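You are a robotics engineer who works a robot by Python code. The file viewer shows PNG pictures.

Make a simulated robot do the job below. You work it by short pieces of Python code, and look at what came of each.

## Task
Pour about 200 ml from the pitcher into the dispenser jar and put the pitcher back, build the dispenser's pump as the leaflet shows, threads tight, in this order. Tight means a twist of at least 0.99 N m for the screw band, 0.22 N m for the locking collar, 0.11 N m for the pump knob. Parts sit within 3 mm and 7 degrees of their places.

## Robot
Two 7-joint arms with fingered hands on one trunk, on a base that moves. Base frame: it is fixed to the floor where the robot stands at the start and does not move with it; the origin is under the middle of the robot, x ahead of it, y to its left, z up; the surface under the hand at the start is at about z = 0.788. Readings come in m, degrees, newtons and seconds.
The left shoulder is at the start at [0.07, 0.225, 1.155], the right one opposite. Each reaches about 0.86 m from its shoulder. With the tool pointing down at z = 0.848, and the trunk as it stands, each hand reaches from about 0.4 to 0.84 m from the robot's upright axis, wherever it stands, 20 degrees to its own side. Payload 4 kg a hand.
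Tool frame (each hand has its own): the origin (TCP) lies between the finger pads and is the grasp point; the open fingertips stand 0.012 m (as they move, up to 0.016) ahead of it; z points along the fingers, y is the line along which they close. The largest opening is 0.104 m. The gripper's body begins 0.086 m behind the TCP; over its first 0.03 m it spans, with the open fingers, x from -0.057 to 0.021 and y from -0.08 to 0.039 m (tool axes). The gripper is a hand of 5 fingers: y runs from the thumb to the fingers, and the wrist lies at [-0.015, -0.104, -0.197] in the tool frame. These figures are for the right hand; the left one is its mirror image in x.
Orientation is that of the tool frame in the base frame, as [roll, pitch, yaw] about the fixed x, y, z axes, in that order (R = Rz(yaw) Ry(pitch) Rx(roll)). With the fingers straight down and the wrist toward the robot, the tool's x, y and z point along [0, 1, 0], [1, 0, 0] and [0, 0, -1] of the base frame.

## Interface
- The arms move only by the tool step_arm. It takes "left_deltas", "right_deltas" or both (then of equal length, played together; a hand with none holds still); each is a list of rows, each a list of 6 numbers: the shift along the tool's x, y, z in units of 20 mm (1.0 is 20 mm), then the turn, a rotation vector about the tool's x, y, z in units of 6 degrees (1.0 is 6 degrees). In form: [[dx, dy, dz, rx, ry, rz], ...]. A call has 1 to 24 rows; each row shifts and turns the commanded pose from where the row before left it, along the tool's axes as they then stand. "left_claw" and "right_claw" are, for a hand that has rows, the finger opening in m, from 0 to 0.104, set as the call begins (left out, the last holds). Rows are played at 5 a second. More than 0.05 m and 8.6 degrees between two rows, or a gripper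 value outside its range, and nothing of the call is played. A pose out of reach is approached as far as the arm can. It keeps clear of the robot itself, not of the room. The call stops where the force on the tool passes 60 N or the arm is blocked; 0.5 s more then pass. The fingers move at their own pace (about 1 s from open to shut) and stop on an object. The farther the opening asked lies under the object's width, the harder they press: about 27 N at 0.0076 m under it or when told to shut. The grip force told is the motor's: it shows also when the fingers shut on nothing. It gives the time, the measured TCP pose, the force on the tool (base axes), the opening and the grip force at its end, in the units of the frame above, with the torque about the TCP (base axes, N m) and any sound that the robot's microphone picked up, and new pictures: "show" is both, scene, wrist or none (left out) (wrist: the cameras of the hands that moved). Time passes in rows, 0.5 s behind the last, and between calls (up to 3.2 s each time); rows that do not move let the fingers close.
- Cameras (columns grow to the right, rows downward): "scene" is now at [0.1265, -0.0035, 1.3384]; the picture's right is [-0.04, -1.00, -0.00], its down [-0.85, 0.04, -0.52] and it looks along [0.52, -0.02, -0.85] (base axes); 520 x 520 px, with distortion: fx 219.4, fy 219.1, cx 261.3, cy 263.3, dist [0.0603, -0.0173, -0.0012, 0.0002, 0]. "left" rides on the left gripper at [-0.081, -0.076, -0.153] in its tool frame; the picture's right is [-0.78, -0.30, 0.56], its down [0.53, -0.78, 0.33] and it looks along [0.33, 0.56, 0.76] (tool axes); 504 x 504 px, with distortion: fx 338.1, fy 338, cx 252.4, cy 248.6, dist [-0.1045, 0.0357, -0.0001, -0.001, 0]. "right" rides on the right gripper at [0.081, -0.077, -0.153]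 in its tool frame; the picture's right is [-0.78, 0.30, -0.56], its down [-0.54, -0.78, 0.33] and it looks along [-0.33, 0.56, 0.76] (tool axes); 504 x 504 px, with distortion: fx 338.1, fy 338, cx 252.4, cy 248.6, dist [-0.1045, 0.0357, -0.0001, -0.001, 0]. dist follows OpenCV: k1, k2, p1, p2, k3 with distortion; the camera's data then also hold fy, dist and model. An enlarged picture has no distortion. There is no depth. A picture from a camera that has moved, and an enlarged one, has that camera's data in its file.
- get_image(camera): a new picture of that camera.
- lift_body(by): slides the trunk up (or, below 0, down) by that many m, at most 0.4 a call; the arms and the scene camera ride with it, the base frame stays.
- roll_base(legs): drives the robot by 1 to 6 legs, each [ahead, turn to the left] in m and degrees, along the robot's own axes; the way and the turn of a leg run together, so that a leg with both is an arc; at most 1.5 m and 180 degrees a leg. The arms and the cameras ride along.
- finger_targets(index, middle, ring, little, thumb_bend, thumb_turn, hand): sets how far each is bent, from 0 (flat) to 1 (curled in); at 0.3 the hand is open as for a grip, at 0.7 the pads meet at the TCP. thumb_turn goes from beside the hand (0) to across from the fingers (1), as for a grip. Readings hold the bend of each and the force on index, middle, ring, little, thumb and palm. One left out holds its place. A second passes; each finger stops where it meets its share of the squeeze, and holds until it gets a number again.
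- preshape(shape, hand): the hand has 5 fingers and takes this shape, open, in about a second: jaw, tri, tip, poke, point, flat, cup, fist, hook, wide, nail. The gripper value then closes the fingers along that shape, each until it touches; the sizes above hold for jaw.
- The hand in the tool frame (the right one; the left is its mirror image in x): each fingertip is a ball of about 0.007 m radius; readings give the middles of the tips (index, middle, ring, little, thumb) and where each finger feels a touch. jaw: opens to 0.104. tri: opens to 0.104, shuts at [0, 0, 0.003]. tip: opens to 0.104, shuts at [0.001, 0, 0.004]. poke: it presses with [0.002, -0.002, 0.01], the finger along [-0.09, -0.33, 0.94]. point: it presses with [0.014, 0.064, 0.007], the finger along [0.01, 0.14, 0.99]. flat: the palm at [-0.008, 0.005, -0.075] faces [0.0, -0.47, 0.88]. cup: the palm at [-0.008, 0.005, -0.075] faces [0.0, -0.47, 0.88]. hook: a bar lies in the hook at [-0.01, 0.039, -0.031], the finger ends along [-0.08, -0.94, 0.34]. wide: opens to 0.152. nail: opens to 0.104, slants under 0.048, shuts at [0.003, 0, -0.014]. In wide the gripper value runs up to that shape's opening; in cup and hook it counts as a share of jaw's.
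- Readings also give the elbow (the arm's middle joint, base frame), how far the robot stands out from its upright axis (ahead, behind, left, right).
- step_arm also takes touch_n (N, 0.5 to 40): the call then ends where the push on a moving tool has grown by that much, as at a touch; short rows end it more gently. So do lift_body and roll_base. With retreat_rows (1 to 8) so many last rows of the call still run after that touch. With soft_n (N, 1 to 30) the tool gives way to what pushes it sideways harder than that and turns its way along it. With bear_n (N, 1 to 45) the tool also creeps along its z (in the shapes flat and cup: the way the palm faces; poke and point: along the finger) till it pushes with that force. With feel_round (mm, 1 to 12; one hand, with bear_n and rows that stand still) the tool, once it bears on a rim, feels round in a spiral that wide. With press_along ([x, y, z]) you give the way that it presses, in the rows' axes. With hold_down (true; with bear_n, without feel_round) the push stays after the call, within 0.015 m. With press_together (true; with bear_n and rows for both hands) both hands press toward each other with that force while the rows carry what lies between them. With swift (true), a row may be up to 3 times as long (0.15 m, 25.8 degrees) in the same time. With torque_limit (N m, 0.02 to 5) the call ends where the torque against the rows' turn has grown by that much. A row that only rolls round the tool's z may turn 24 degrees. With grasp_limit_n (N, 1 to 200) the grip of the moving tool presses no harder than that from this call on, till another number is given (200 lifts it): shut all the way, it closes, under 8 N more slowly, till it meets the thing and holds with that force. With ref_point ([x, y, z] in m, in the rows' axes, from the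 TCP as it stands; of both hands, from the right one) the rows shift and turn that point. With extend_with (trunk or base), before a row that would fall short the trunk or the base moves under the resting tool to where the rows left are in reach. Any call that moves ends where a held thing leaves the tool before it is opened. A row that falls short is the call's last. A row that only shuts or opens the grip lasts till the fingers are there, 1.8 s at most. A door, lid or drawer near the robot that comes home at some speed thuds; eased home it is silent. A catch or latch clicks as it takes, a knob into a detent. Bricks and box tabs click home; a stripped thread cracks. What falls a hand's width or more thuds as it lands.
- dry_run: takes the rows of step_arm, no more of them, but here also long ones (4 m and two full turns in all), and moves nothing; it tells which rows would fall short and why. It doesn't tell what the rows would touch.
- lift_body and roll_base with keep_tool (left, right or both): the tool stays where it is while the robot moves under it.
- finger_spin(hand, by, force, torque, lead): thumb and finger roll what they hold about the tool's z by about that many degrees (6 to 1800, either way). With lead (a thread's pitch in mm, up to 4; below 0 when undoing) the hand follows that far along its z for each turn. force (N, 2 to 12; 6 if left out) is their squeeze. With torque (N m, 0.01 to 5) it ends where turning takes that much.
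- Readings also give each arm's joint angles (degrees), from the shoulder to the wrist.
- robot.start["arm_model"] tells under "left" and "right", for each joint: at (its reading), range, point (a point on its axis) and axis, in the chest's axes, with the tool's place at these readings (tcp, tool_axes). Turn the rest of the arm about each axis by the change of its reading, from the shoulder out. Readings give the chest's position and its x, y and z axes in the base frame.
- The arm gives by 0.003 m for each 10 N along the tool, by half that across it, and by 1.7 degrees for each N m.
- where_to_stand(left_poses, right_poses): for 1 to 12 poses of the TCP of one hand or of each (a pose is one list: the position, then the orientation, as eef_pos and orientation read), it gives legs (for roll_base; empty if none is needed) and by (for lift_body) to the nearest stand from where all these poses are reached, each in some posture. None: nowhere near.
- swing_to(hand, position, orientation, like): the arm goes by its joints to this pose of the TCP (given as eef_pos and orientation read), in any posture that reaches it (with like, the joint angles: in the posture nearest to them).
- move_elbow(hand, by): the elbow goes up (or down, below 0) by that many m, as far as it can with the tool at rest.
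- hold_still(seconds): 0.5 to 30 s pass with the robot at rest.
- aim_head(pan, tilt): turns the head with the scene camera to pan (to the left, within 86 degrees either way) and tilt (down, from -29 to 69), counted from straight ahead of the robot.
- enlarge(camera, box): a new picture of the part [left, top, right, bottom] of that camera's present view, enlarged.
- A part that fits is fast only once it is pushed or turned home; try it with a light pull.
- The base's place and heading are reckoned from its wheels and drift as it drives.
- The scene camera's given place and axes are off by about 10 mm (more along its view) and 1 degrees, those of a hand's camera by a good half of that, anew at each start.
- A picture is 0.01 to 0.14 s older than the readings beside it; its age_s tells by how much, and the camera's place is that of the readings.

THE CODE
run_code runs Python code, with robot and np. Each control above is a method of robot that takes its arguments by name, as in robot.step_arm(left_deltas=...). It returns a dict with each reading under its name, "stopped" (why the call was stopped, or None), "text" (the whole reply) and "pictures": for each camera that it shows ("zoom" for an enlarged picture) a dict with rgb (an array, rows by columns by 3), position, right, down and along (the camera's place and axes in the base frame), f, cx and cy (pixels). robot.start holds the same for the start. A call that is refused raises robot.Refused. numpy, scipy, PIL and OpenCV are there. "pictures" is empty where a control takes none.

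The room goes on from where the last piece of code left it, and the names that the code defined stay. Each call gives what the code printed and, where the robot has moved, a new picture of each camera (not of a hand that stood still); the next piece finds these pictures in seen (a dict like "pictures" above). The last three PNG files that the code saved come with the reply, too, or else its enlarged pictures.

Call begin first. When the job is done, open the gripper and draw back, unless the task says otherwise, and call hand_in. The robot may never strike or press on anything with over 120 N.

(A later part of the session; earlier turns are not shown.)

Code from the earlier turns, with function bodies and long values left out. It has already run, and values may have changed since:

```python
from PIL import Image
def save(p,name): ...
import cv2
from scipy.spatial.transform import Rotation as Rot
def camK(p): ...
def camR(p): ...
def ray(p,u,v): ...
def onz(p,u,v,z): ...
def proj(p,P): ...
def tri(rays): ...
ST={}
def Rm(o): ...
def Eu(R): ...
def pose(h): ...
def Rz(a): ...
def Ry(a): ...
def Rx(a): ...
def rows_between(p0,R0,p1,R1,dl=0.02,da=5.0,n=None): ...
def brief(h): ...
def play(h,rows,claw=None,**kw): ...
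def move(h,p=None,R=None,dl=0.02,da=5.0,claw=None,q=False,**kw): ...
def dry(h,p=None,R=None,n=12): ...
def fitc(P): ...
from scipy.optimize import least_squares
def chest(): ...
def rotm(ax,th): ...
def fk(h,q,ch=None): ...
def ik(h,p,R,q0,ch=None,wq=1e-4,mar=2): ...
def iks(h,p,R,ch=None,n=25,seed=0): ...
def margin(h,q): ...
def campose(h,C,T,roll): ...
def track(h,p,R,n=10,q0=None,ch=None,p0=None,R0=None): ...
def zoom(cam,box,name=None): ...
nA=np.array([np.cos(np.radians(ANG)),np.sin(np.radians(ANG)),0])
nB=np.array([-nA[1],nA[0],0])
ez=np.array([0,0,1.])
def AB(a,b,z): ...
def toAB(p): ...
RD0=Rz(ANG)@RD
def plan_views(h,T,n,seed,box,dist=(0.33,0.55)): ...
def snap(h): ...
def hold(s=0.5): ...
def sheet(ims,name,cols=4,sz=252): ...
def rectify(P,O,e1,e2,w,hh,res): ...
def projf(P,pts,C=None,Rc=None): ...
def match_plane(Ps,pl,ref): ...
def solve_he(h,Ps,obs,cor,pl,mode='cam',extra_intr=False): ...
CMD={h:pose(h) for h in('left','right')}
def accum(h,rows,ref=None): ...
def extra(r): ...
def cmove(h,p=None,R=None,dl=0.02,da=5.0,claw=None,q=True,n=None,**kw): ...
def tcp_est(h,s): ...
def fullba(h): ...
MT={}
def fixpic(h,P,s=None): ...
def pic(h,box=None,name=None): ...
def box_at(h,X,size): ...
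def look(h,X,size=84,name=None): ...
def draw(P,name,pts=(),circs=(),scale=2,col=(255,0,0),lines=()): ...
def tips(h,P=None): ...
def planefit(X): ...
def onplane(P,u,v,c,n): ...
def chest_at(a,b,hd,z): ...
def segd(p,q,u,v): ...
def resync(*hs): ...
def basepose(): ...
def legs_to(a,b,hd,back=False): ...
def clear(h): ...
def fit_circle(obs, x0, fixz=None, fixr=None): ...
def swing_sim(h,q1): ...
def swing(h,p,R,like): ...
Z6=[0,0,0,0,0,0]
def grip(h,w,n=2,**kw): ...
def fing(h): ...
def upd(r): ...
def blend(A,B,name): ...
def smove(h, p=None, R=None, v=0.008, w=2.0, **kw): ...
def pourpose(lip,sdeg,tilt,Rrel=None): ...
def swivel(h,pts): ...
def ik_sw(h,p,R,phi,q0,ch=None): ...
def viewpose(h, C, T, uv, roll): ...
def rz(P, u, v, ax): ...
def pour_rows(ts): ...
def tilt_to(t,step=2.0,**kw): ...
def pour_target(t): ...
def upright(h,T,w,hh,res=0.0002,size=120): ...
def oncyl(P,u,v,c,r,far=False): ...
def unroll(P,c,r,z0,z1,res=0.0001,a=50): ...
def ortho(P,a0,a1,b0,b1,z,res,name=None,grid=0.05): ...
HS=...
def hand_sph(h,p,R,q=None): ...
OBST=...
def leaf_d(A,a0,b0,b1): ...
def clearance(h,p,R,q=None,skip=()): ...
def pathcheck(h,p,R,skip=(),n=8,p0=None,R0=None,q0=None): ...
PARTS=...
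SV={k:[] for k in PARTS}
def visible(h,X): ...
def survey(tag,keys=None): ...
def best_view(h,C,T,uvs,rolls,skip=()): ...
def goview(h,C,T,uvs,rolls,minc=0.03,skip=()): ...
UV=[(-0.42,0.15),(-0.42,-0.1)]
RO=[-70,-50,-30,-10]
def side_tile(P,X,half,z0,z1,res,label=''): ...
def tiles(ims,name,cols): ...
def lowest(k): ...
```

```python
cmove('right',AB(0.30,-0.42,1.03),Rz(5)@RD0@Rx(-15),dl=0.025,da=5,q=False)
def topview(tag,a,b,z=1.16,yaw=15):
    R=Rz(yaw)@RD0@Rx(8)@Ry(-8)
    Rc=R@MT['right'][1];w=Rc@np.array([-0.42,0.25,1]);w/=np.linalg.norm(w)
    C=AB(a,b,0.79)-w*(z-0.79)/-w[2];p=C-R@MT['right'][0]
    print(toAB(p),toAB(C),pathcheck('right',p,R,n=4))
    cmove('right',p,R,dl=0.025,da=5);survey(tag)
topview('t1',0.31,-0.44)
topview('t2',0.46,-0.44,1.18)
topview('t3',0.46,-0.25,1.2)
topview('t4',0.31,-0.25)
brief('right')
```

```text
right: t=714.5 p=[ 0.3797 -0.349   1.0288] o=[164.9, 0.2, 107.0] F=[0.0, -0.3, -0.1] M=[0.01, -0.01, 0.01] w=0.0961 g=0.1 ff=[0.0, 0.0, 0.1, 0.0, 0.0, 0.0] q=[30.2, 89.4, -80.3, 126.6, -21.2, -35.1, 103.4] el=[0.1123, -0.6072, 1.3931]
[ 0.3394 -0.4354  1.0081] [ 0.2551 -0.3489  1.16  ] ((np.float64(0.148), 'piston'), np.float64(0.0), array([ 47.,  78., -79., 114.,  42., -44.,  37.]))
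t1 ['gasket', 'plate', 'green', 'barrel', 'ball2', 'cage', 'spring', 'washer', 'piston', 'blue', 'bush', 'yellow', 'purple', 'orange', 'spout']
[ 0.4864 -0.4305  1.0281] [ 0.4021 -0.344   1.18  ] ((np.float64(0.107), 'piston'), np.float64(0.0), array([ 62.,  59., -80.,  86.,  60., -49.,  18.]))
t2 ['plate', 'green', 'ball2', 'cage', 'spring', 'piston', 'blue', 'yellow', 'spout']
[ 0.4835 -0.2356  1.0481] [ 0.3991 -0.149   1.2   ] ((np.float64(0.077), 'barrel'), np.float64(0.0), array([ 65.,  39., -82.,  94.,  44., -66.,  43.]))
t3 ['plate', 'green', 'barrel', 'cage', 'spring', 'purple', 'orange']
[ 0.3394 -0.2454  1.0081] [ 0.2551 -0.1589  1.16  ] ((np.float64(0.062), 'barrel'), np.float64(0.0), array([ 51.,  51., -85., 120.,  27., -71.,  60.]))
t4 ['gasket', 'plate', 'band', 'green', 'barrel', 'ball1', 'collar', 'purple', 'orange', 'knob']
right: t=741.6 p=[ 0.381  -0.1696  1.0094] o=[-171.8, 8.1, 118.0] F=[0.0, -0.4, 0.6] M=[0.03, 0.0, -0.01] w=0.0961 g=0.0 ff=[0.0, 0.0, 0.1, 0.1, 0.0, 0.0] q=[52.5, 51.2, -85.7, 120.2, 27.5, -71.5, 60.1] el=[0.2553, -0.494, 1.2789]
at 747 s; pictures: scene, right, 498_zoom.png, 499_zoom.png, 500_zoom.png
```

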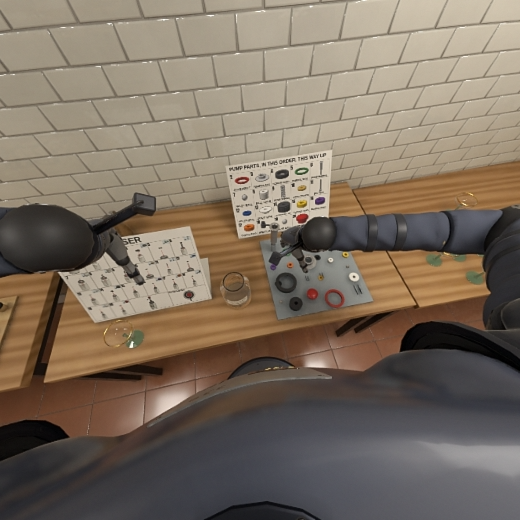

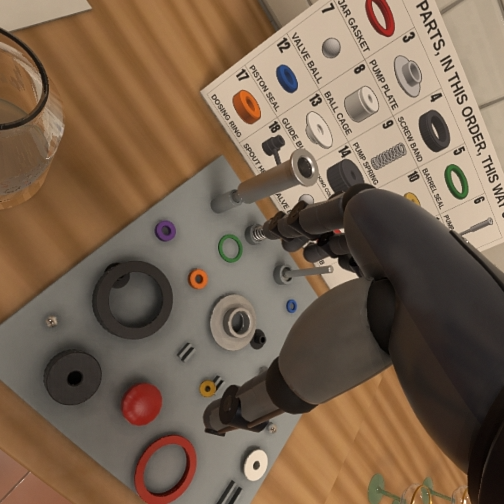

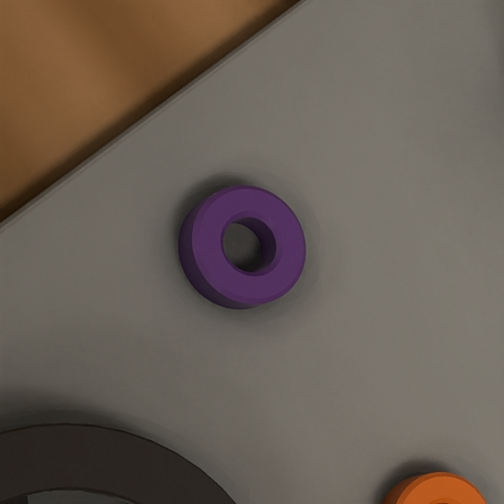

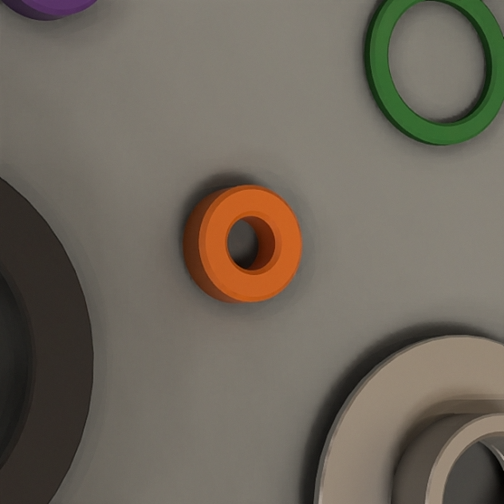

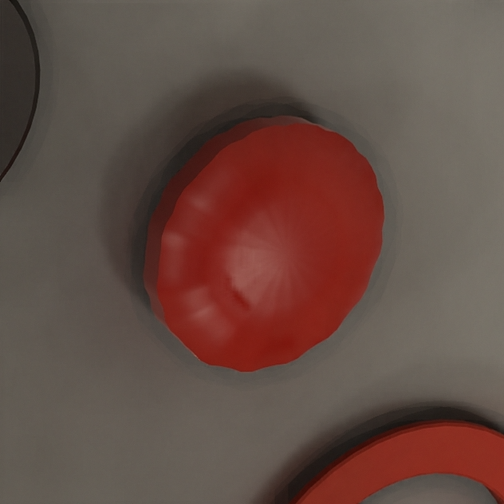

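```python
from scipy import ndimage as ndi
def ring(ro,ri,h,c=0.7,z0=0,ci=None):
    ci=c if ci is None else ci
    return [(ri+ci,z0),(ro-c,z0),(ro,z0+c),(ro,z0+h-c),(ro-c,z0+h),(ri+ci,z0+h),(ri,z0+h-ci),(ri,z0+ci)]
class Body:
    def __init__(s,prof,skip=()):
        s.p=np.array(prof,float)/1000;s.skip=skip
        s.z0=s.p[:,1].min()-0.001;s.res=0.00005
        W=int(s.p[:,0].max()/s.res)+40;H=int((s.p[:,1].max()-s.z0)/s.res)+40
        m=np.zeros((H,W),np.uint8);cv2.fillPoly(m,[np.round(np.c_[s.p[:,0]/s.res,(s.p[:,1]-s.z0)/s.res]).astype(np.int32)],1)
        s.m=cv2.erode(m,np.ones((3,3),np.uint8),borderValue=1)>0;s.size=np.hypot(2*s.p[:,0].max(),np.ptp(s.p[:,1]))
    def hidden(s,X,C):
        d=C-X;d/=np.linalg.norm(d,axis=1)[:,None];t=np.r_[np.arange(0.0003,0.003,0.0002),np.linspace(0.003,s.size,110)]
        Y=X[:,None]+d[:,None]*t[None,:,None];i=((Y[...,2]-s.z0)/s.res).astype(int);j=(np.hypot(Y[...,0],Y[...,1])/s.res).astype(int)
        ok=(i>=0)&(i<s.m.shape[0])&(j<s.m.shape[1]);return (s.m[np.clip(i,0,s.m.shape[0]-1),np.clip(j,0,s.m.shape[1]-1)]&ok).any(1)
    def edges(s,C,n=72):
        X=[];T=[];a=np.linspace(0,2*np.pi,n,endpoint=False)
        for k,(r,z) in enumerate(s.p):
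            if r<1e-4 or k in s.skip: continue
            X.append(np.c_[r*np.cos(a),r*np.sin(a),np.full(n,z)]);T.append(np.c_[-np.sin(a),np.cos(a),np.zeros(n)])
        D=np.hypot(C[0],C[1]);a0=np.arctan2(C[1],C[0])
        for k in range(len(s.p)):
            (r0,z0),(r1,z1)=s.p[k],s.p[(k+1)%len(s.p)];L=np.hypot(r1-r0,z1-z0)
            if abs(z1-z0)<1e-5 or max(r0,r1)<1e-4 or z1<z0: continue
            nr,nz=(z1-z0)/L,-(r1-r0)/L;c=(nr*r0-nz*(C[2]-z0))/(nr*D)
            if abs(c)>=1: continue
            t=(np.arange(max(1,int(L/0.0008)))+0.5)/max(1,int(L/0.0008))
            for sg in(-1,1):
                an=a0+sg*np.arccos(c);r=r0+(r1-r0)*t
                X.append(np.c_[r*np.cos(an),r*np.sin(an),z0+(z1-z0)*t]);T.append(np.tile([(r1-r0)/L*np.cos(an),(r1-r0)/L*np.sin(an),(z1-z0)/L],(len(t),1)))
        X=np.vstack(X);T=np.vstack(T);v=~s.hidden(X,C);return X[v],T[v]
def sphere(r): return Body([(r*np.sin(t),r-r*np.cos(t)) for t in np.linspace(0,np.pi,25)],skip=range(25))
def sph_edges(r,C,n=72):
    c=np.array([0,0,r]);d=C-c;L=np.linalg.norm(d);d/=L;e1=np.cross(d,[0.3,0.5,0.81]);e1/=np.linalg.norm(e1);e2=np.cross(d,e1);a=np.linspace(0,2*np.pi,n,endpoint=False)[:,None]
    return c+d*r*r/L+r*np.sqrt(1-(r/L)**2)*(np.cos(a)*e1+np.sin(a)*e2),-np.sin(a)*e1+np.cos(a)*e2
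class Ball:
    def __init__(s,r): s.r=r/1000;s.p=np.array([[0,0],[s.r,s.r],[0,2*s.r]])
    def edges(s,C,n=72): return sph_edges(s.r,C,n)
def grads(P):
    if 'G' not in P:
        im=np.log(np.asarray(P['rgb']).astype(np.float32)+25);im=cv2.GaussianBlur(im,(0,0),1.1)
        P['G']=(cv2.Sobel(im,cv2.CV_32F,1,0,ksize=3)/8,cv2.Sobel(im,cv2.CV_32F,0,1,ksize=3)/8)
    return P['G']
def samp(im,uv): return cv2.remap(im,uv[...,0].astype(np.float32),uv[...,1].astype(np.float32),cv2.INTER_LINEAR)
def tiltR(t): return Rot.from_rotvec([t[0],t[1],0]).as_matrix()
def fit_body(B,Ps,X0,t0=(0,0),free='xyz',wins=(3,1.5,0.8,0.5,0.35),keep=None,thr=0.008,R0=np.eye(3),prior=None):
    # free letters: x y z, t tilt, r radial scale, h height scale ; wins in mm
    x=np.r_[X0,t0,1,1].astype(float);idx=[i for i,c in enumerate('xyzttrh') if c in free]
    def world(x,L): return x[:3]+(L*[x[5],x[5],x[6]])@(R0@tiltR(x[3:5])).T
    for win in wins:
        ob=[];ntot=0
        for P in Ps:
            Rr=R0@tiltR(x[3:5]);C=Rr.T@(P['position']-x[:3])/[x[5],x[5],x[6]];L,T=B.edges(C)
            Wd=world(x,L)
            if keep is not None: k=keep(Wd,L,P);L,T,Wd=L[k],T[k],Wd[k]
            uv=projf(P,Wd);tt=projf(P,world(x,L+T*1e-4))-uv;tt/=np.linalg.norm(tt,axis=1)[:,None]+1e-12;nn=np.c_[-tt[:,1],tt[:,0]]
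            pm=P['f']/np.linalg.norm(x[:3]-P['position'])/1000;w=max(2.0,win*pm);s=np.arange(-np.ceil(w)-1,np.ceil(w)+1.1,0.5)
            S=uv[:,None]+nn[:,None]*s[None,:,None];gx,gy=grads(P)
            if len(S)==0: continue
            gxs,gys=samp(gx,S),samp(gy,S)
            g=np.linalg.norm(gxs*nn[:,0,None,None]+gys*nn[:,1,None,None],axis=2);gt=np.linalg.norm(gxs*tt[:,0,None,None]+gys*tt[:,1,None,None],axis=2)
            pk=np.zeros_like(g,bool);pk[:,1:-1]=(g[:,1:-1]>=g[:,2:])&(g[:,1:-1]>g[:,:-2]);pk&=(gt<0.5*g)&(g>thr)
            sc=np.where(pk,np.sqrt(g)*np.exp(-0.5*(s/(0.7*w))**2),0);j=np.clip(sc.argmax(1),1,len(s)-2);I=np.arange(len(j));ok=sc[I,j]>0
            H,W=gx.shape[:2];ok&=(uv[:,0]>4)&(uv[:,1]>4)&(uv[:,0]<W-5)&(uv[:,1]<H-5)
            d=s[j]+0.25*(g[I,j-1]-g[I,j+1])/np.minimum(g[I,j-1]-2*g[I,j]+g[I,j+1],-1e-9)
            ob.append((P,L[ok],nn[ok],(uv+nn*d[:,None])[ok],np.sqrt(np.minimum(g[I,j][ok],0.08)/0.08)/pm));ntot+=len(L)
        def f(y):
            xx=x.copy();xx[idx]=y
            e=[((projf(P,world(xx,L))-m)*nn).sum(1)*w for P,L,nn,m,w in ob if len(L)]
            if prior is not None: e.append(prior(xx))
            return np.concatenate(e)
        s=least_squares(f,x[idx],loss='cauchy',f_scale=max(0.08,win*0.2),x_scale=[[1e-3,1e-3,1e-3,.05,.05,.05,.05][i] for i in idx],max_nfev=25);x[idx]=s.x
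    return dict(X=x[:3],t=x[3:5],R=R0@tiltR(x[3:5]),sr=x[5],sh=x[6],err=float(np.median(abs(s.fun))),frac=len(s.fun)/max(ntot,1),B=B)
def overlay(P,fits,crop=None,scale=1.5,col=(0,255,0)):
    im=cv2.resize(np.asarray(P['rgb']).astype(np.uint8),None,fx=scale,fy=scale,interpolation=cv2.INTER_CUBIC)
    for n,F in enumerate(fits):
        S=np.array([F.get('sr',1),F.get('sr',1),F.get('sh',1)]);L,_=F['B'].edges(F['R'].T@(P['position']-F['X'])/S,48)
        for u in (projf(P,F['X']+(L*S)@F['R'].T)+0.5)*scale-0.5:
            if abs(u).max()<5000: cv2.circle(im,(int(u[0]*8),int(u[1]*8)),6,[col,(255,0,255),(0,200,255)][n%3],-1,cv2.LINE_AA,3)
    if crop:
        F=fits[0];c=(projf(P,F['X']+F['R'][:,2]*F['B'].p[:,1].mean())[0])*scale;w=int(crop*P['f']/np.linalg.norm(F['X']-P['position'])*scale)
        im=cv2.getRectSubPix(im,(2*w,2*w),(float(c[0]),float(c[1])))
    return im
def rs_(im,n): return cv2.resize(im,(n,n),interpolation=cv2.INTER_AREA if im.shape[0]>n else cv2.INTER_CUBIC)
BD={'yellow':Body(ring(12,5.6,8,1)),'purple':Body(ring(12,5.6,8,1)),'orange':Body(ring(12,5.6,8,1)),'blue':Body(ring(10,5.5,4,0.8)),'green':Body(ring(19,14.2,3,0.7)),
'cage':Body([(0,0),(9.3,0),(10,.7),(10,15.5),(9.3,16),(3.2,16),(2.5,15.3),(2.5,13),(0,13)]),'ball2':Ball(6),'ball1':Ball(6),
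'bush':Body([(5.5,0),(9.3,0),(10,.7),(10,8),(18.5,8),(19,8.5),(19,10.5),(18.5,11),(6.2,11),(5.5,10.3)]),
'gasket':Body([(27,0),(31,0),(31,4),(36,4),(36,7),(27,7)]),
'plate':Body([(13.8,0),(26,0),(26,3),(35.5,3),(36,3.5),(36,5.3),(35.3,6),(19,6),(19,19),(18,20),(15,20),(13.8,19)]),
'band':Body([(36,0),(41,0),(41,17),(40,18),(29.5,18),(29,17.3),(29,15),(36,15)]),
'collar':Body([(19.5,0),(24,0),(24,24),(23,25),(7,25),(6,24),(6,21),(19.5,21)]),
'knob':Body([(0,0),(15,0),(15,10),(21,12),(21,22),(15,25),(8,26.6),(0,27)],skip=(5,6)),
'barrel':Body([(0,60),(11,60),(13.4,65),(13.4,155),(19,155),(19,159),(12,159),(10.7,157.5),(10.7,100),(0,100)]),
'piston':Body([(0,20),(5,20),(5,95.5),(4,96.5),(0,96.5)],skip=(1,)),
'spout':Body([(0,8),(13,8),(13,28),(10,28),(10,42),(7,42),(6.5,41),(6.5,30),(0,30)],skip=(1,)),
'spring':Body([(12,0),(14,0),(14,14),(12,14)])}
FIT={};ims=[]
PARTS['ball1']=(0.29,-0.195,0.795,0.025)
for k in ('yellow','purple','orange','blue','green','cage','ball2','bush'):
    a,b,_,r=PARTS[k];Ps=SV[k]
    F=fit_body(BD[k],Ps,AB(a,b,0.79),free='xyz');F=fit_body(BD[k],Ps,F['X'],free='xyzrh' if 'ball' not in k else 'xyz',wins=(1,0.6,0.4));FIT[k]=F
    print(k,toAB(F['X']),'sr %.3f sh %.3f err %.3f frac %.2f'%(F['sr'],F['sh'],F['err'],F['frac']))
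    ims+=[rs_(overlay(P,[F],r*0.9),250) for P in (lowest(k),Ps[-1])]
tiles(ims,'a.png',4)
```

```text
yellow [ 0.4167 -0.5172  0.7879] sr 0.990 sh 1.153 err 0.160 frac 0.79
purple [ 0.4263 -0.2069  0.7895] sr 0.998 sh 1.065 err 0.138 frac 0.74
orange [ 0.4192 -0.2769  0.789 ] sr 0.997 sh 1.119 err 0.159 frac 0.80
blue [ 0.5085 -0.4156  0.7888] sr 0.995 sh 1.224 err 0.193 frac 0.74
green [ 0.4857 -0.2818  0.7886] sr 1.000 sh 1.011 err 0.228 frac 0.81
cage [ 0.4018 -0.4443  0.7887] sr 1.007 sh 0.975 err 0.228 frac 0.69
ball2 [ 0.3595 -0.5027  0.7892] sr 1.000 sh 1.000 err 0.220 frac 0.76
bush [ 0.3105 -0.5067  0.7884] sr 1.002 sh 0.984 err 0.166 frac 0.80
at 747 s; pictures: a.png
```

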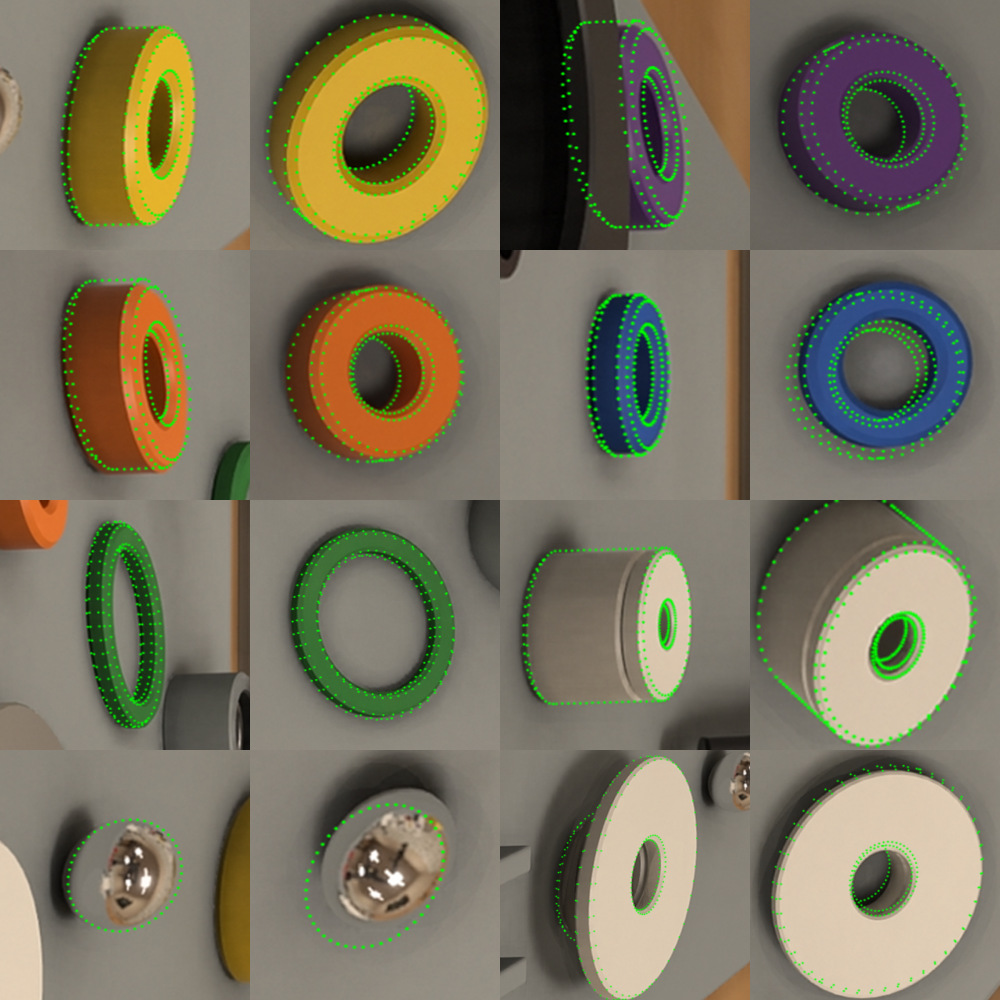

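```python
def shifted(P,d):
    Q=dict(P);Q['position']=P['position']+d;return Q
def fit_multi(B,Ps,X0,free='xyzrh',t0=(0,0),keep=None,it=2):
    for P in Ps: grads(P)
    F=fit_body(B,Ps,X0,t0,free=''.join(c for c in free if c in 'xyzt'),keep=keep)
    for i in range(it):
        Qs=[];rays=[]
        for P in Ps:
            Bs=Body(B.p*1000*[F['sr'],F['sh']],B.skip) if isinstance(B,Body) else B
            w=F['X']-P['position'];w/=np.linalg.norm(w);X1=F['X'].copy()
            G=fit_body(Bs,[P],F['X'],F['t'],free='xyz',wins=(1.5,1,0.6,0.4),keep=keep,prior=lambda x:np.array([(x[:3]-X1)@w*1e4]))
            rays.append((P['position'],(G['X']-P['position'])/np.linalg.norm(G['X']-P['position'])));Qs.append((P,G['X']))
        X,res=tri(rays);Qs=[shifted(P,X-Xg) for P,Xg in Qs]
        F=fit_body(B,Qs,X,F['t'],free=free,wins=(0.8,0.5,0.35),keep=keep)
    F['Qs']=Qs;F['res']=np.round(np.array(res)*1000,1);return F
ims=[]
for k in ('gasket','plate','band','collar','knob','barrel','piston','spout'):
    a,b,_,r=PARTS[k];Ps=SV[k]
    if k=='spout': a,b=0.52,-0.466
    F=fit_multi(BD[k],Ps,AB(a,b,0.7893));FIT[k]=F
    print(k,toAB(F['X']),'sr %.3f sh %.3f err %.3f frac %.2f'%(F['sr'],F['sh'],F['err'],F['frac']),F['res'])
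    lo=min(F['Qs'],key=lambda P:P['position'][2])
    ims+=[rs_(overlay(P,[F],r*(1.0 if k not in('barrel','piston','spout') else 0.75)),500) for P in (lo,F['Qs'][-1])]
tiles(ims[:4],'a.png',2);tiles(ims[4:10],'b.png',2);tiles(ims[10:],'c.png',2)
```

```text
gasket [ 0.2431 -0.4008  0.7897] sr 1.000 sh 1.000 err 0.084 frac 0.88 [0.2 0.4 0.5]
plate [ 0.4191 -0.3528  0.7904] sr 1.003 sh 1.008 err 0.147 frac 0.85 [0.4 0.6 1.  0.3 1.  0.7 0.4 0.2]
band [ 0.3446 -0.2385  0.7913] sr 1.000 sh 0.957 err 0.109 frac 0.83 [0.2 0.2 0.3 0.6 0.4]
collar [ 0.2521 -0.2496  0.7886] sr 1.000 sh 0.988 err 0.088 frac 0.95 [0.3 0.3 0.5 0.5]
knob [ 0.2755 -0.3216  0.7888] sr 0.992 sh 0.948 err 0.165 frac 0.77 [0.4 0.3 0.6 0.7]
barrel [ 0.5109 -0.2271  0.791 ] sr 1.001 sh 1.002 err 0.122 frac 0.81 [0.7 0.5 0.4 0.8 0.8 0.6 0.5]
piston [ 0.5288 -0.3681  0.7739] sr 0.994 sh 1.045 err 0.048 frac 0.57 [0.5 0.4 0.2 0.7 0.4]
spout [ 0.521  -0.466   0.7859] sr 1.019 sh 0.998 err 0.233 frac 0.52 [0.7 0.3 1.7 0.2 1. ]
at 747 s; pictures: a.png, b.png, c.png
```

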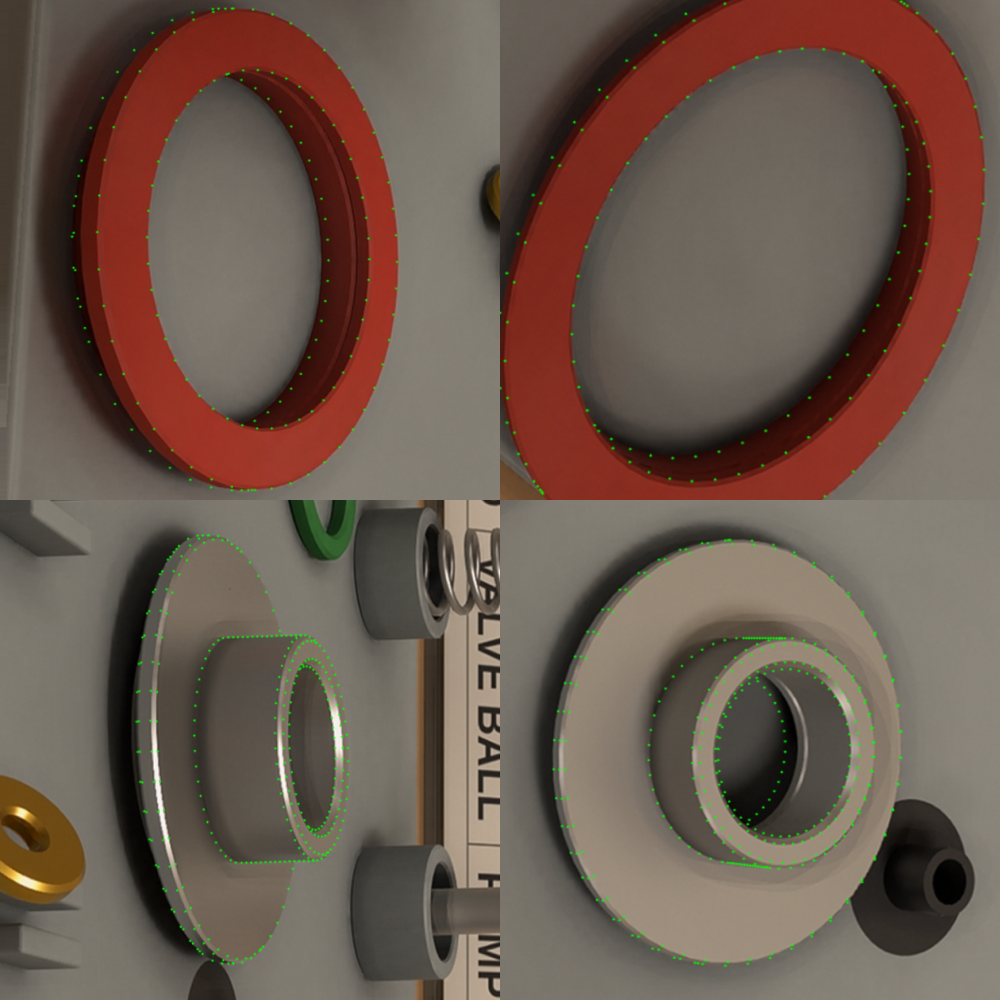

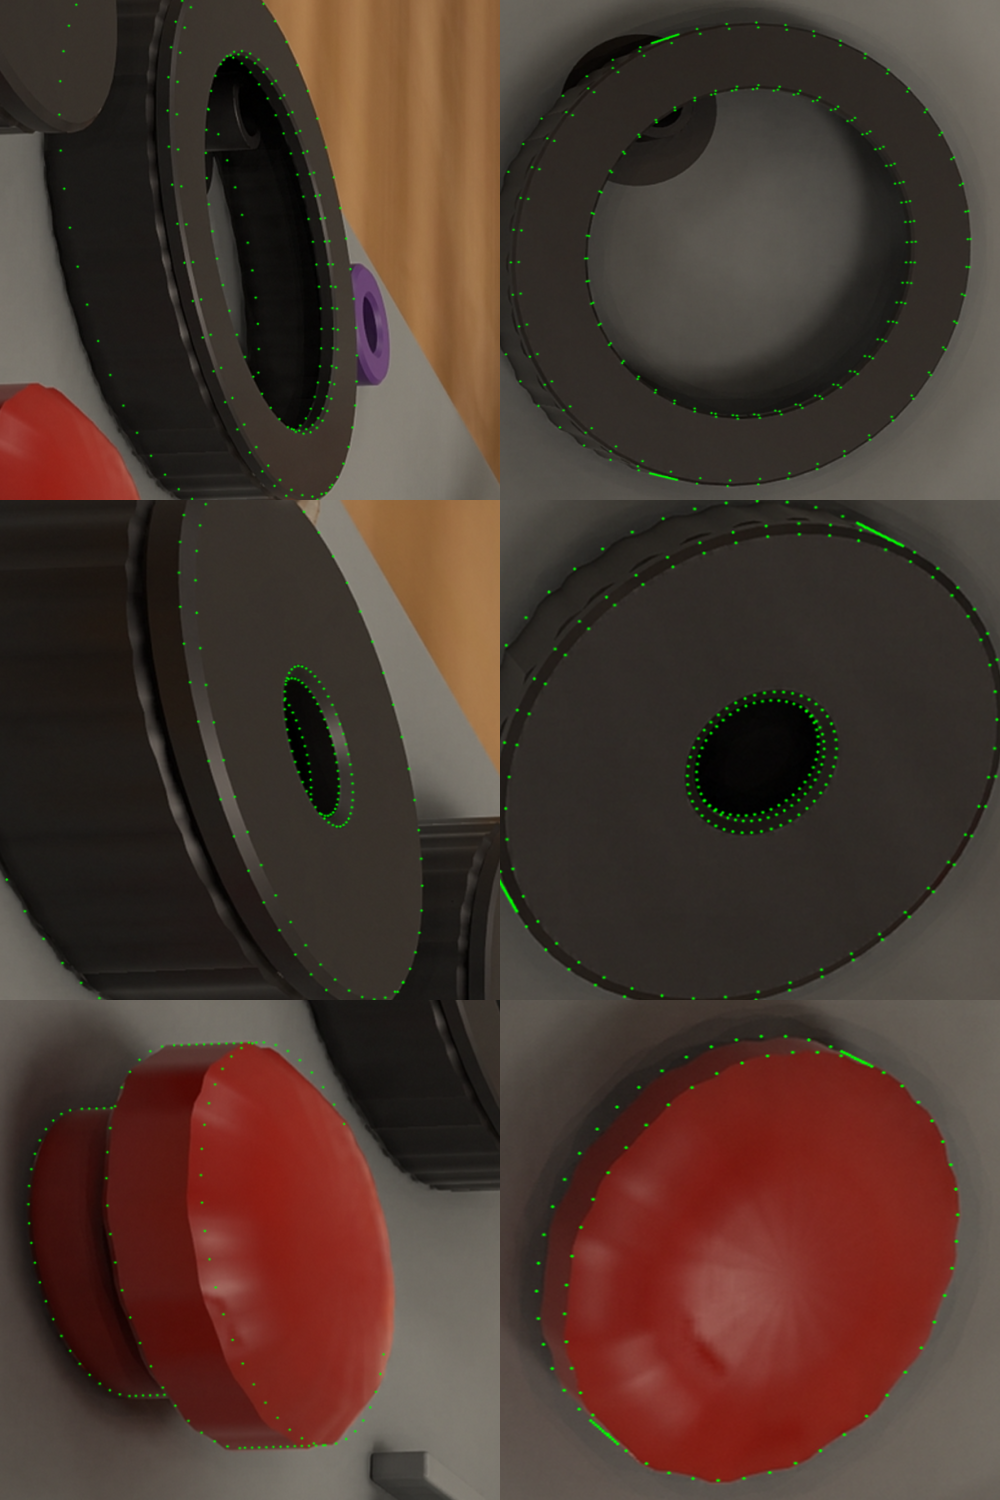

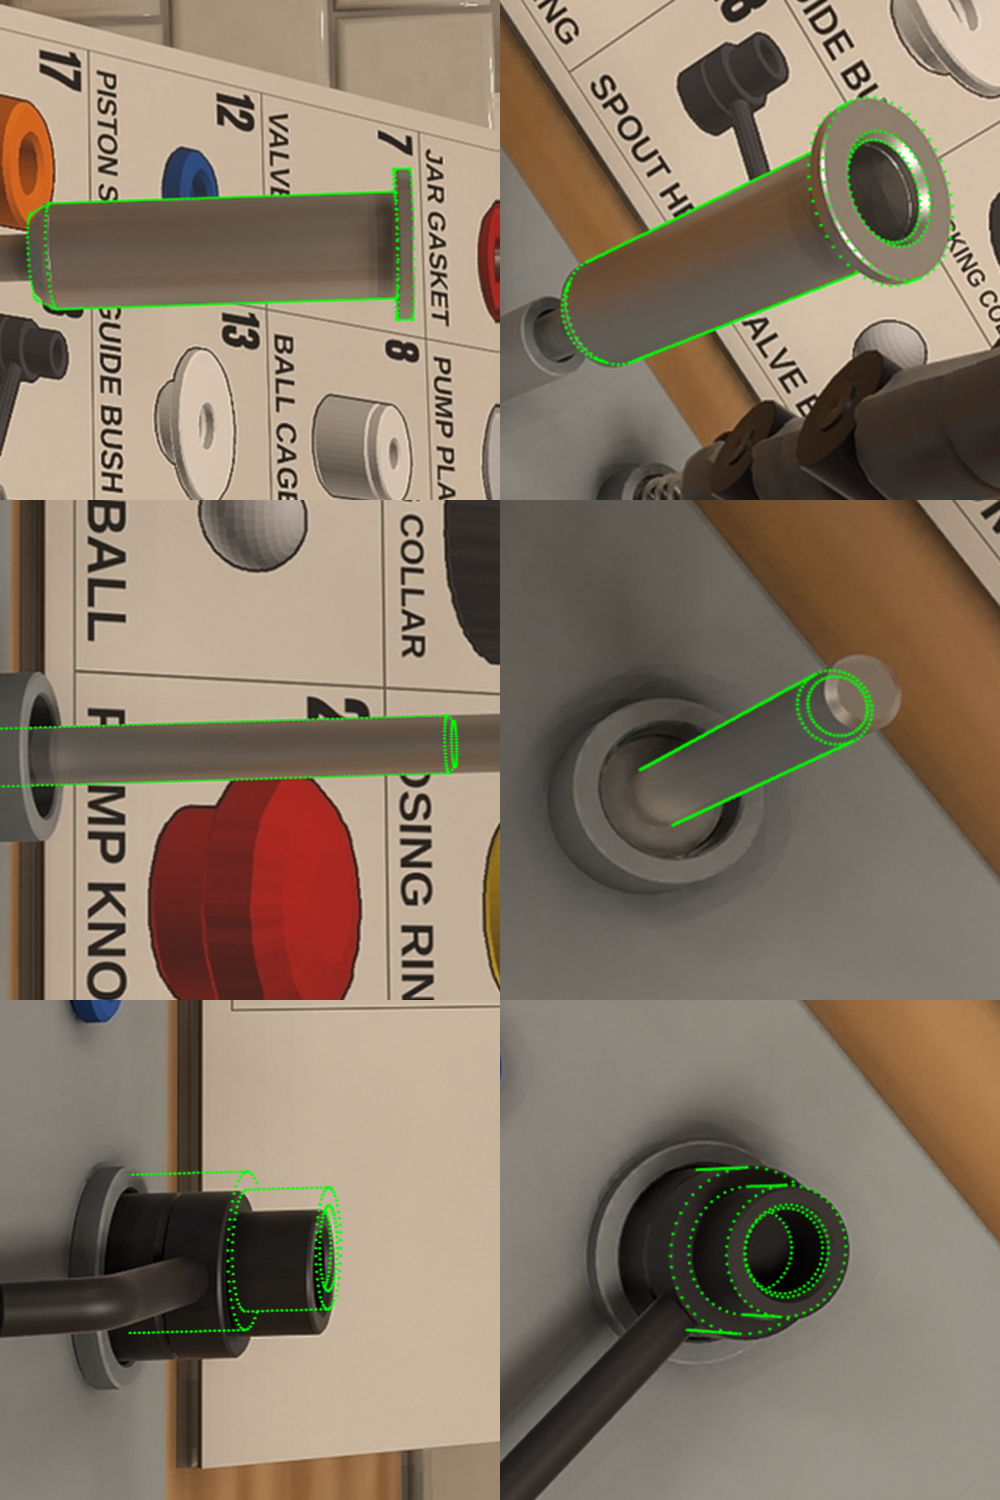

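```python
OBST['band']=(0.3446,-0.2385,0.042,0.81)
def search_view(h,Cs,T,uvs,rolls,ch=None,seeds=None,skip=('other',)):
    res=[]
    seeds=seeds or [[40,40,-60,90,-110,70,-100],[40,40,-60,90,60,-70,60],[40,40,-60,90,0,70,120],[40,40,-60,90,-90,-70,100],[40,40,-60,90,90,70,30]]
    for C in Cs:
        for uv in uvs:
            for roll in rolls:
                p,R=viewpose(h,C,T,uv,roll)
                if clearance(h,p,R,None,skip)[0]<0.03: continue
                for sd in seeds:
                    q,e=ik_sw(h,p,R,70,sd,ch);q=(q+180)%360-180
                    if e>1e-3: continue
                    m=margin(h,q)
                    if m<8: continue
                    c=clearance(h,p,R,q,skip)
                    res.append((min(m,30)+min(c[0],0.05)*400+min(abs(q[5]),30)*0.5,p,R,q,c,uv,roll,toAB(C)))
    res.sort(key=lambda x:-x[0]);return res
res=search_view('left',[AB(0.27,0.27,0.99)],AB(0.3275,-0.044,0.97),[(0.42,0.0)],range(-180,180,30))
seen_=set()
for x in res:
    key=(x[6],tuple((x[3]/10).round()))
    if key in seen_: continue
    seen_.add(key);print(round(x[0]),toAB(x[1]).round(2),Eu(x[2]).round(),x[3].round(),x[4],x[6])
brief('left')
```

```text
65 [0.23 0.09 1.02] [ -71.  -33. -155.] [-17.  43. -15.  99. -62.  66. -72.] (np.float64(0.089), 'coupe') -180
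65 [0.23 0.09 1.02] [ -71.  -33. -155.] [-17.  43. -15.  99. 118. -66. 108.] (np.float64(0.089), 'coupe') -180
65 [0.22 0.09 0.98] [ -70.   -3. -158.] [ -18.   39.  -16.   91.  -63.   61. -108.] (np.float64(0.089), 'jar') -150
65 [0.22 0.09 0.98] [ -70.   -3. -158.] [-18.  39. -16.  91. 117. -61.  72.] (np.float64(0.089), 'jar') -150
65 [0.34 0.11 1.05] [120. -57.  16.] [ 14.  45. -35.  77. -33.  79.  12.] (np.float64(0.072), 'leafL') 90
65 [0.3  0.1  1.06] [166. -85. -30.] [  2.  48. -26.  91. -43.  75. -13.] (np.float64(0.079), 'coupe') 120
65 [0.26 0.09 1.05] [ -75.  -63. -151.] [-10.  47. -19.  98. -54.  70. -40.] (np.float64(0.083), 'coupe') 150
65 [0.26 0.09 1.05] [ -75.  -63. -151.] [-10.  47. -19.  98. 126. -70. 140.] (np.float64(0.083), 'coupe') 150
62 [0.23 0.1  0.94] [ -71.   27. -160.] [-13.  36. -21.  78. 125. -58.  31.] (np.float64(0.043), 'coupe') -120
61 [0.37 0.11 1.02] [117. -27.  20.] [ 22.  40. -41.  61. -26.  83.  34.] (np.float64(0.041), 'leafL') 60
56 [0.38 0.12 0.98] [117.   3.  22.] [ 27.  33. -45.  42. -22.  87.  56.] (np.float64(0.032), 'leafL') 30
55 [0.23 0.1  0.94] [ -71.   27. -160.] [ -13.   36.  -21.   78.  -55.   58. -149.] (np.float64(0.043), 'coupe') -120
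42 [0.37 0.11 1.02] [117. -27.  20.] [  22.   40.  -41.   61.  154.  -83. -146.] (np.float64(0.041), 'leafL') 60
left: t=741.6 p=[0.2642 0.206  1.1997] o=[-179.8, -0.4, 127.8] F=[0.0, 0.3, 0.1] M=[0.02, 0.04, 0.0] w=0.0971 g=0.1 ff=[0.0, 0.0, 0.1, 0.1, 0.0, 0.1] q=[104.0, 54.1, -109.5, 143.7, -124.9, 95.0, -64.2] el=[0.0817, 0.4424, 1.4609]
at 747 s; pictures: none, as the robot has not moved
```

```python
RW=Rz(25)@RD0
cmove('right',AB(0.34,-0.28,1.05),RW)
pLV,RLV=viewpose('left',AB(0.27,0.27,0.99),AB(0.3275,-0.044,0.97),(0.42,0.0),-150)
def swing_check(h,q1,skip=()):
    q0=np.array(ST[h+'_joint angles']);w=(9,'')
    for t in np.linspace(0,1,21):
        q=q0+(np.array(q1)-q0)*t;p,R,_=fk(h,q);w=min(w,clearance(h,p,R,q,skip))
    return w
pm=pLV+[0,0,0.1]
q1,e=ik_sw('left',pm,RLV,70,[-18,39,-16,91,-63,61,-108]);print(q1.round(),e,swing_check('left',q1));swing_sim('left',q1)
if swing_check('left',q1)[0]>0.04:
    swing('left',pm,RLV,q1);print(pathcheck('left',pLV,RLV));cmove('left',pLV,RLV,q=False)
```

```text
[-26.  45.  -5. 111. -65.  59. -92.] 4.528970055479964e-16 (np.float64(0.121), 'jar')
   tcp [ 0.19 -0.02  1.08] [0.3  0.15 1.2 ]
   cam [0.27 0.01 1.09] [0.32 0.27 1.35]
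   wrist [0.17 0.1  1.11] [0.26 0.31 1.4 ]
   elbow [-0.12  0.39  1.18] [0.18 0.42 1.46]
[] None
left: t=755.2 p=[0.1967 0.1336 1.0763] o=[-70.2, -2.7, -157.5] F=[-0.7, -0.3, -0.3] M=[0.02, -0.02, -0.04] w=0.0971 g=0.1 ff=[0.0, 0.1, 0.0, 0.0, 0.2, 0.0] q=[-26.3, 45.1, -5.6, 111.4, -64.6, 58.4, -93.1] el=[-0.1964, 0.3609, 1.2005]
((np.float64(0.089), 'jar'), np.float64(0.0), array([ -19.,   36.,  -12.,   91.,  -67.,   64., -107.]))
left: t=757.1 p=[0.1973 0.1344 0.977 ] o=[-70.1, -2.6, -157.5] F=[0.4, -0.4, 0.7] M=[0.01, -0.01, 0.03] w=0.0971 g=0.1 ff=[0.0, 0.0, 0.0, 0.0, 0.0, 0.0] q=[-19.2, 36.1, -12.6, 91.0, -65.8, 63.6, -107.7] el=[-0.1728, 0.3253, 1.1576]
at 757 s; pictures: scene, right, left
```

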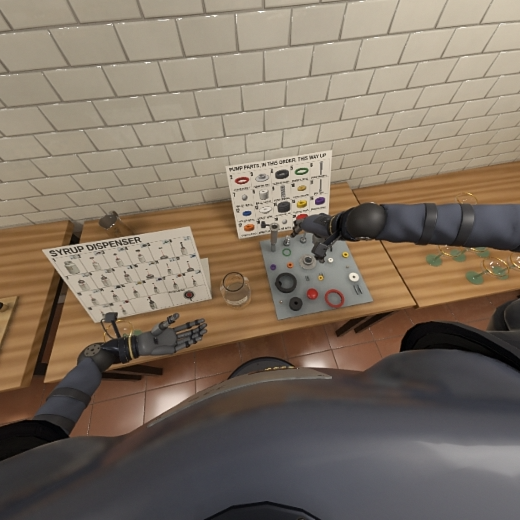

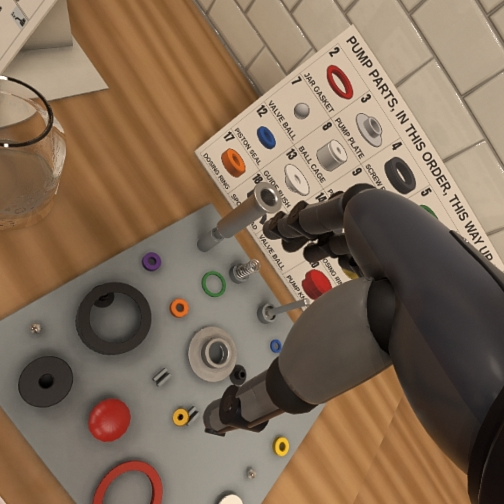

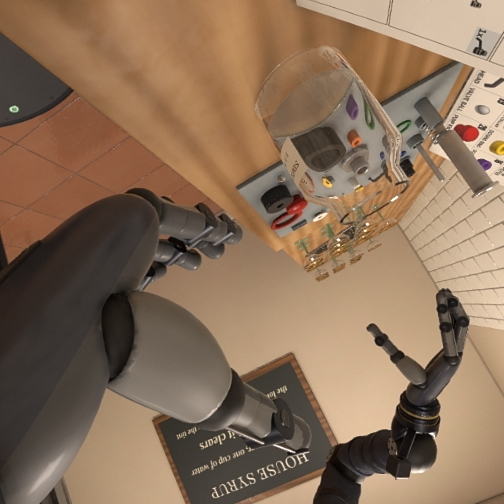

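```python
JAR=np.array([0.3292,0.0232,0.9303])
print(pathcheck('right',np.r_[JAR[:2],1.0],RW))
cmove('right',np.r_[JAR[:2],1.0],RW,q=False)
def sideview(T,half=0.03,z0=None,z1=None,res=None,label='',marks=()):
    T=np.array(T,float);z0=T[2]-half if z0 is None else z0;z1=T[2]+half if z1 is None else z1
    c=np.r_[T[:2],(z0+z1)/2];p,R=pose('left');d=np.linalg.norm(c-p-R@MT['left'][0])
    sz=max(84,1.15*np.hypot(2*half,z1-z0)/d*338);P=look('left',c,sz);res=res or 2*half/330
    im=side_tile(P,T,half,z0,z1,res,label)
    dd=T-P['position'];dd[2]=0;dd/=np.linalg.norm(dd);e1=np.cross(dd,ez)
    for X,r in marks:
        w=X-P['position'];Y=P['position']+w*((T-P['position'])@dd)/(w@dd)
        cv2.circle(im,(int(((Y-T)@e1+half)/res),int((z1-Y[2])/res)),max(2,int(r/res)),(0,255,0),1,cv2.LINE_AA)
    return im,P
def shape(h,s):
    r=upd(robot.preshape(shape=s,hand=h));return r
ims=[];SH={}
for s in('tri','tip','nail'):
    shape('right',s)
    for w in(0.07,0.035,0.02):
        play('right',[Z6]*3,claw=w);SH[s,w]=np.array(ST['right_fingertips'])
        print(s,w,ST['right_gripper_width'],ST['right_bend'],(SH[s,w]*1000).round(1).tolist())
        T=tips('right');ims.append(sideview(pose('right')[0]+[0,0,0.025],0.055,label=f'{s} {w}',marks=[(T[0],0.007),(T[4],0.007),(pose('right')[0],0)])[0])
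tiles(ims,'a.png',3)
```

```text
((np.float64(0.058), 'jar'), np.float64(0.0), array([ 49.,  25., -88., 111.,  16., -72.,  66.]))
right: t=762.6 p=[0.3278 0.0223 1.0004] o=[180.0, 0.2, 126.8] F=[0.0, -0.2, -0.9] M=[0.0, 0.0, 0.01] w=0.0961 g=0.1 ff=[0.0, 0.0, 0.0, 0.1, 0.1, 0.0] q=[47.7, 25.0, -86.6, 111.7, 15.7, -73.0, 65.5] el=[0.2752, -0.3621, 1.2088]
tri 0.07 0.0699 [0.43, 0.44, 0.95, 0.96, 0.43, 0.99] [[8.0, 41.6, 3.9], [-9.3, 41.5, 4.4], [-25.2, -7.7, -55.0], [-36.0, -8.6, -61.8], [0.0, -42.7, 2.9]]
tri 0.035 0.0347 [0.56, 0.57, 0.95, 0.96, 0.56, 1.0] [[8.5, 23.8, 4.5], [-9.3, 23.6, 4.7], [-25.2, -7.7, -55.0], [-36.0, -8.6, -61.8], [0.2, -26.3, 2.8]]
tri 0.02 0.0173 [0.64, 0.64, 0.95, 0.96, 0.63, 1.0] [[8.5, 15.3, 3.9], [-8.8, 16.1, 2.9], [-25.0, -7.2, -56.7], [-35.8, -7.7, -61.8], [0.3, -14.6, 2.8]]
tip 0.07 0.0729 [0.42, 0.93, 0.95, 0.96, 0.42, 1.0] [[-0.3, 41.9, 4.0], [-8.6, -4.1, -46.9], [-25.6, -7.0, -55.4], [-37.2, -8.8, -61.0], [-0.7, -42.9, 3.1]]
tip 0.035 0.0336 [0.56, 0.93, 0.95, 0.96, 0.57, 1.0] [[-0.2, 24.0, 3.9], [-8.6, -4.1, -46.9], [-25.6, -7.0, -55.4], [-35.7, -8.6, -62.2], [0.0, -24.8, 3.4]]
tip 0.02 0.0174 [0.63, 0.93, 0.95, 0.96, 0.63, 1.0] [[0.0, 15.7, 3.5], [-8.6, -4.1, -46.9], [-25.0, -7.5, -56.0], [-37.6, -7.6, -61.5], [-0.5, -17.7, 3.3]]
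nail 0.07 0.0703 [0.44, 0.93, 0.95, 0.96, 0.44, 1.0] [[-0.2, 41.4, 2.0], [-8.6, -4.1, -46.9], [-24.7, -6.9, -55.3], [-36.1, -7.9, -61.8], [0.4, -43.5, 3.1]]
nail 0.035 0.0347 [0.68, 0.93, 0.95, 0.96, 0.48, 1.0] [[2.5, 24.2, -14.0], [-8.6, -4.1, -46.9], [-24.7, -6.9, -55.3], [-36.2, -8.0, -62.0], [1.0, -24.3, -14.6]]
nail 0.02 0.0208 [0.72, 0.93, 0.95, 0.96, 0.5, 1.0] [[2.8, 17.2, -13.8], [-8.6, -4.1, -46.9], [-25.2, -7.4, -55.7], [-36.4, -8.6, -62.4], [2.0, -17.7, -15.5]]
at 787 s; pictures: scene, right, a.png
```

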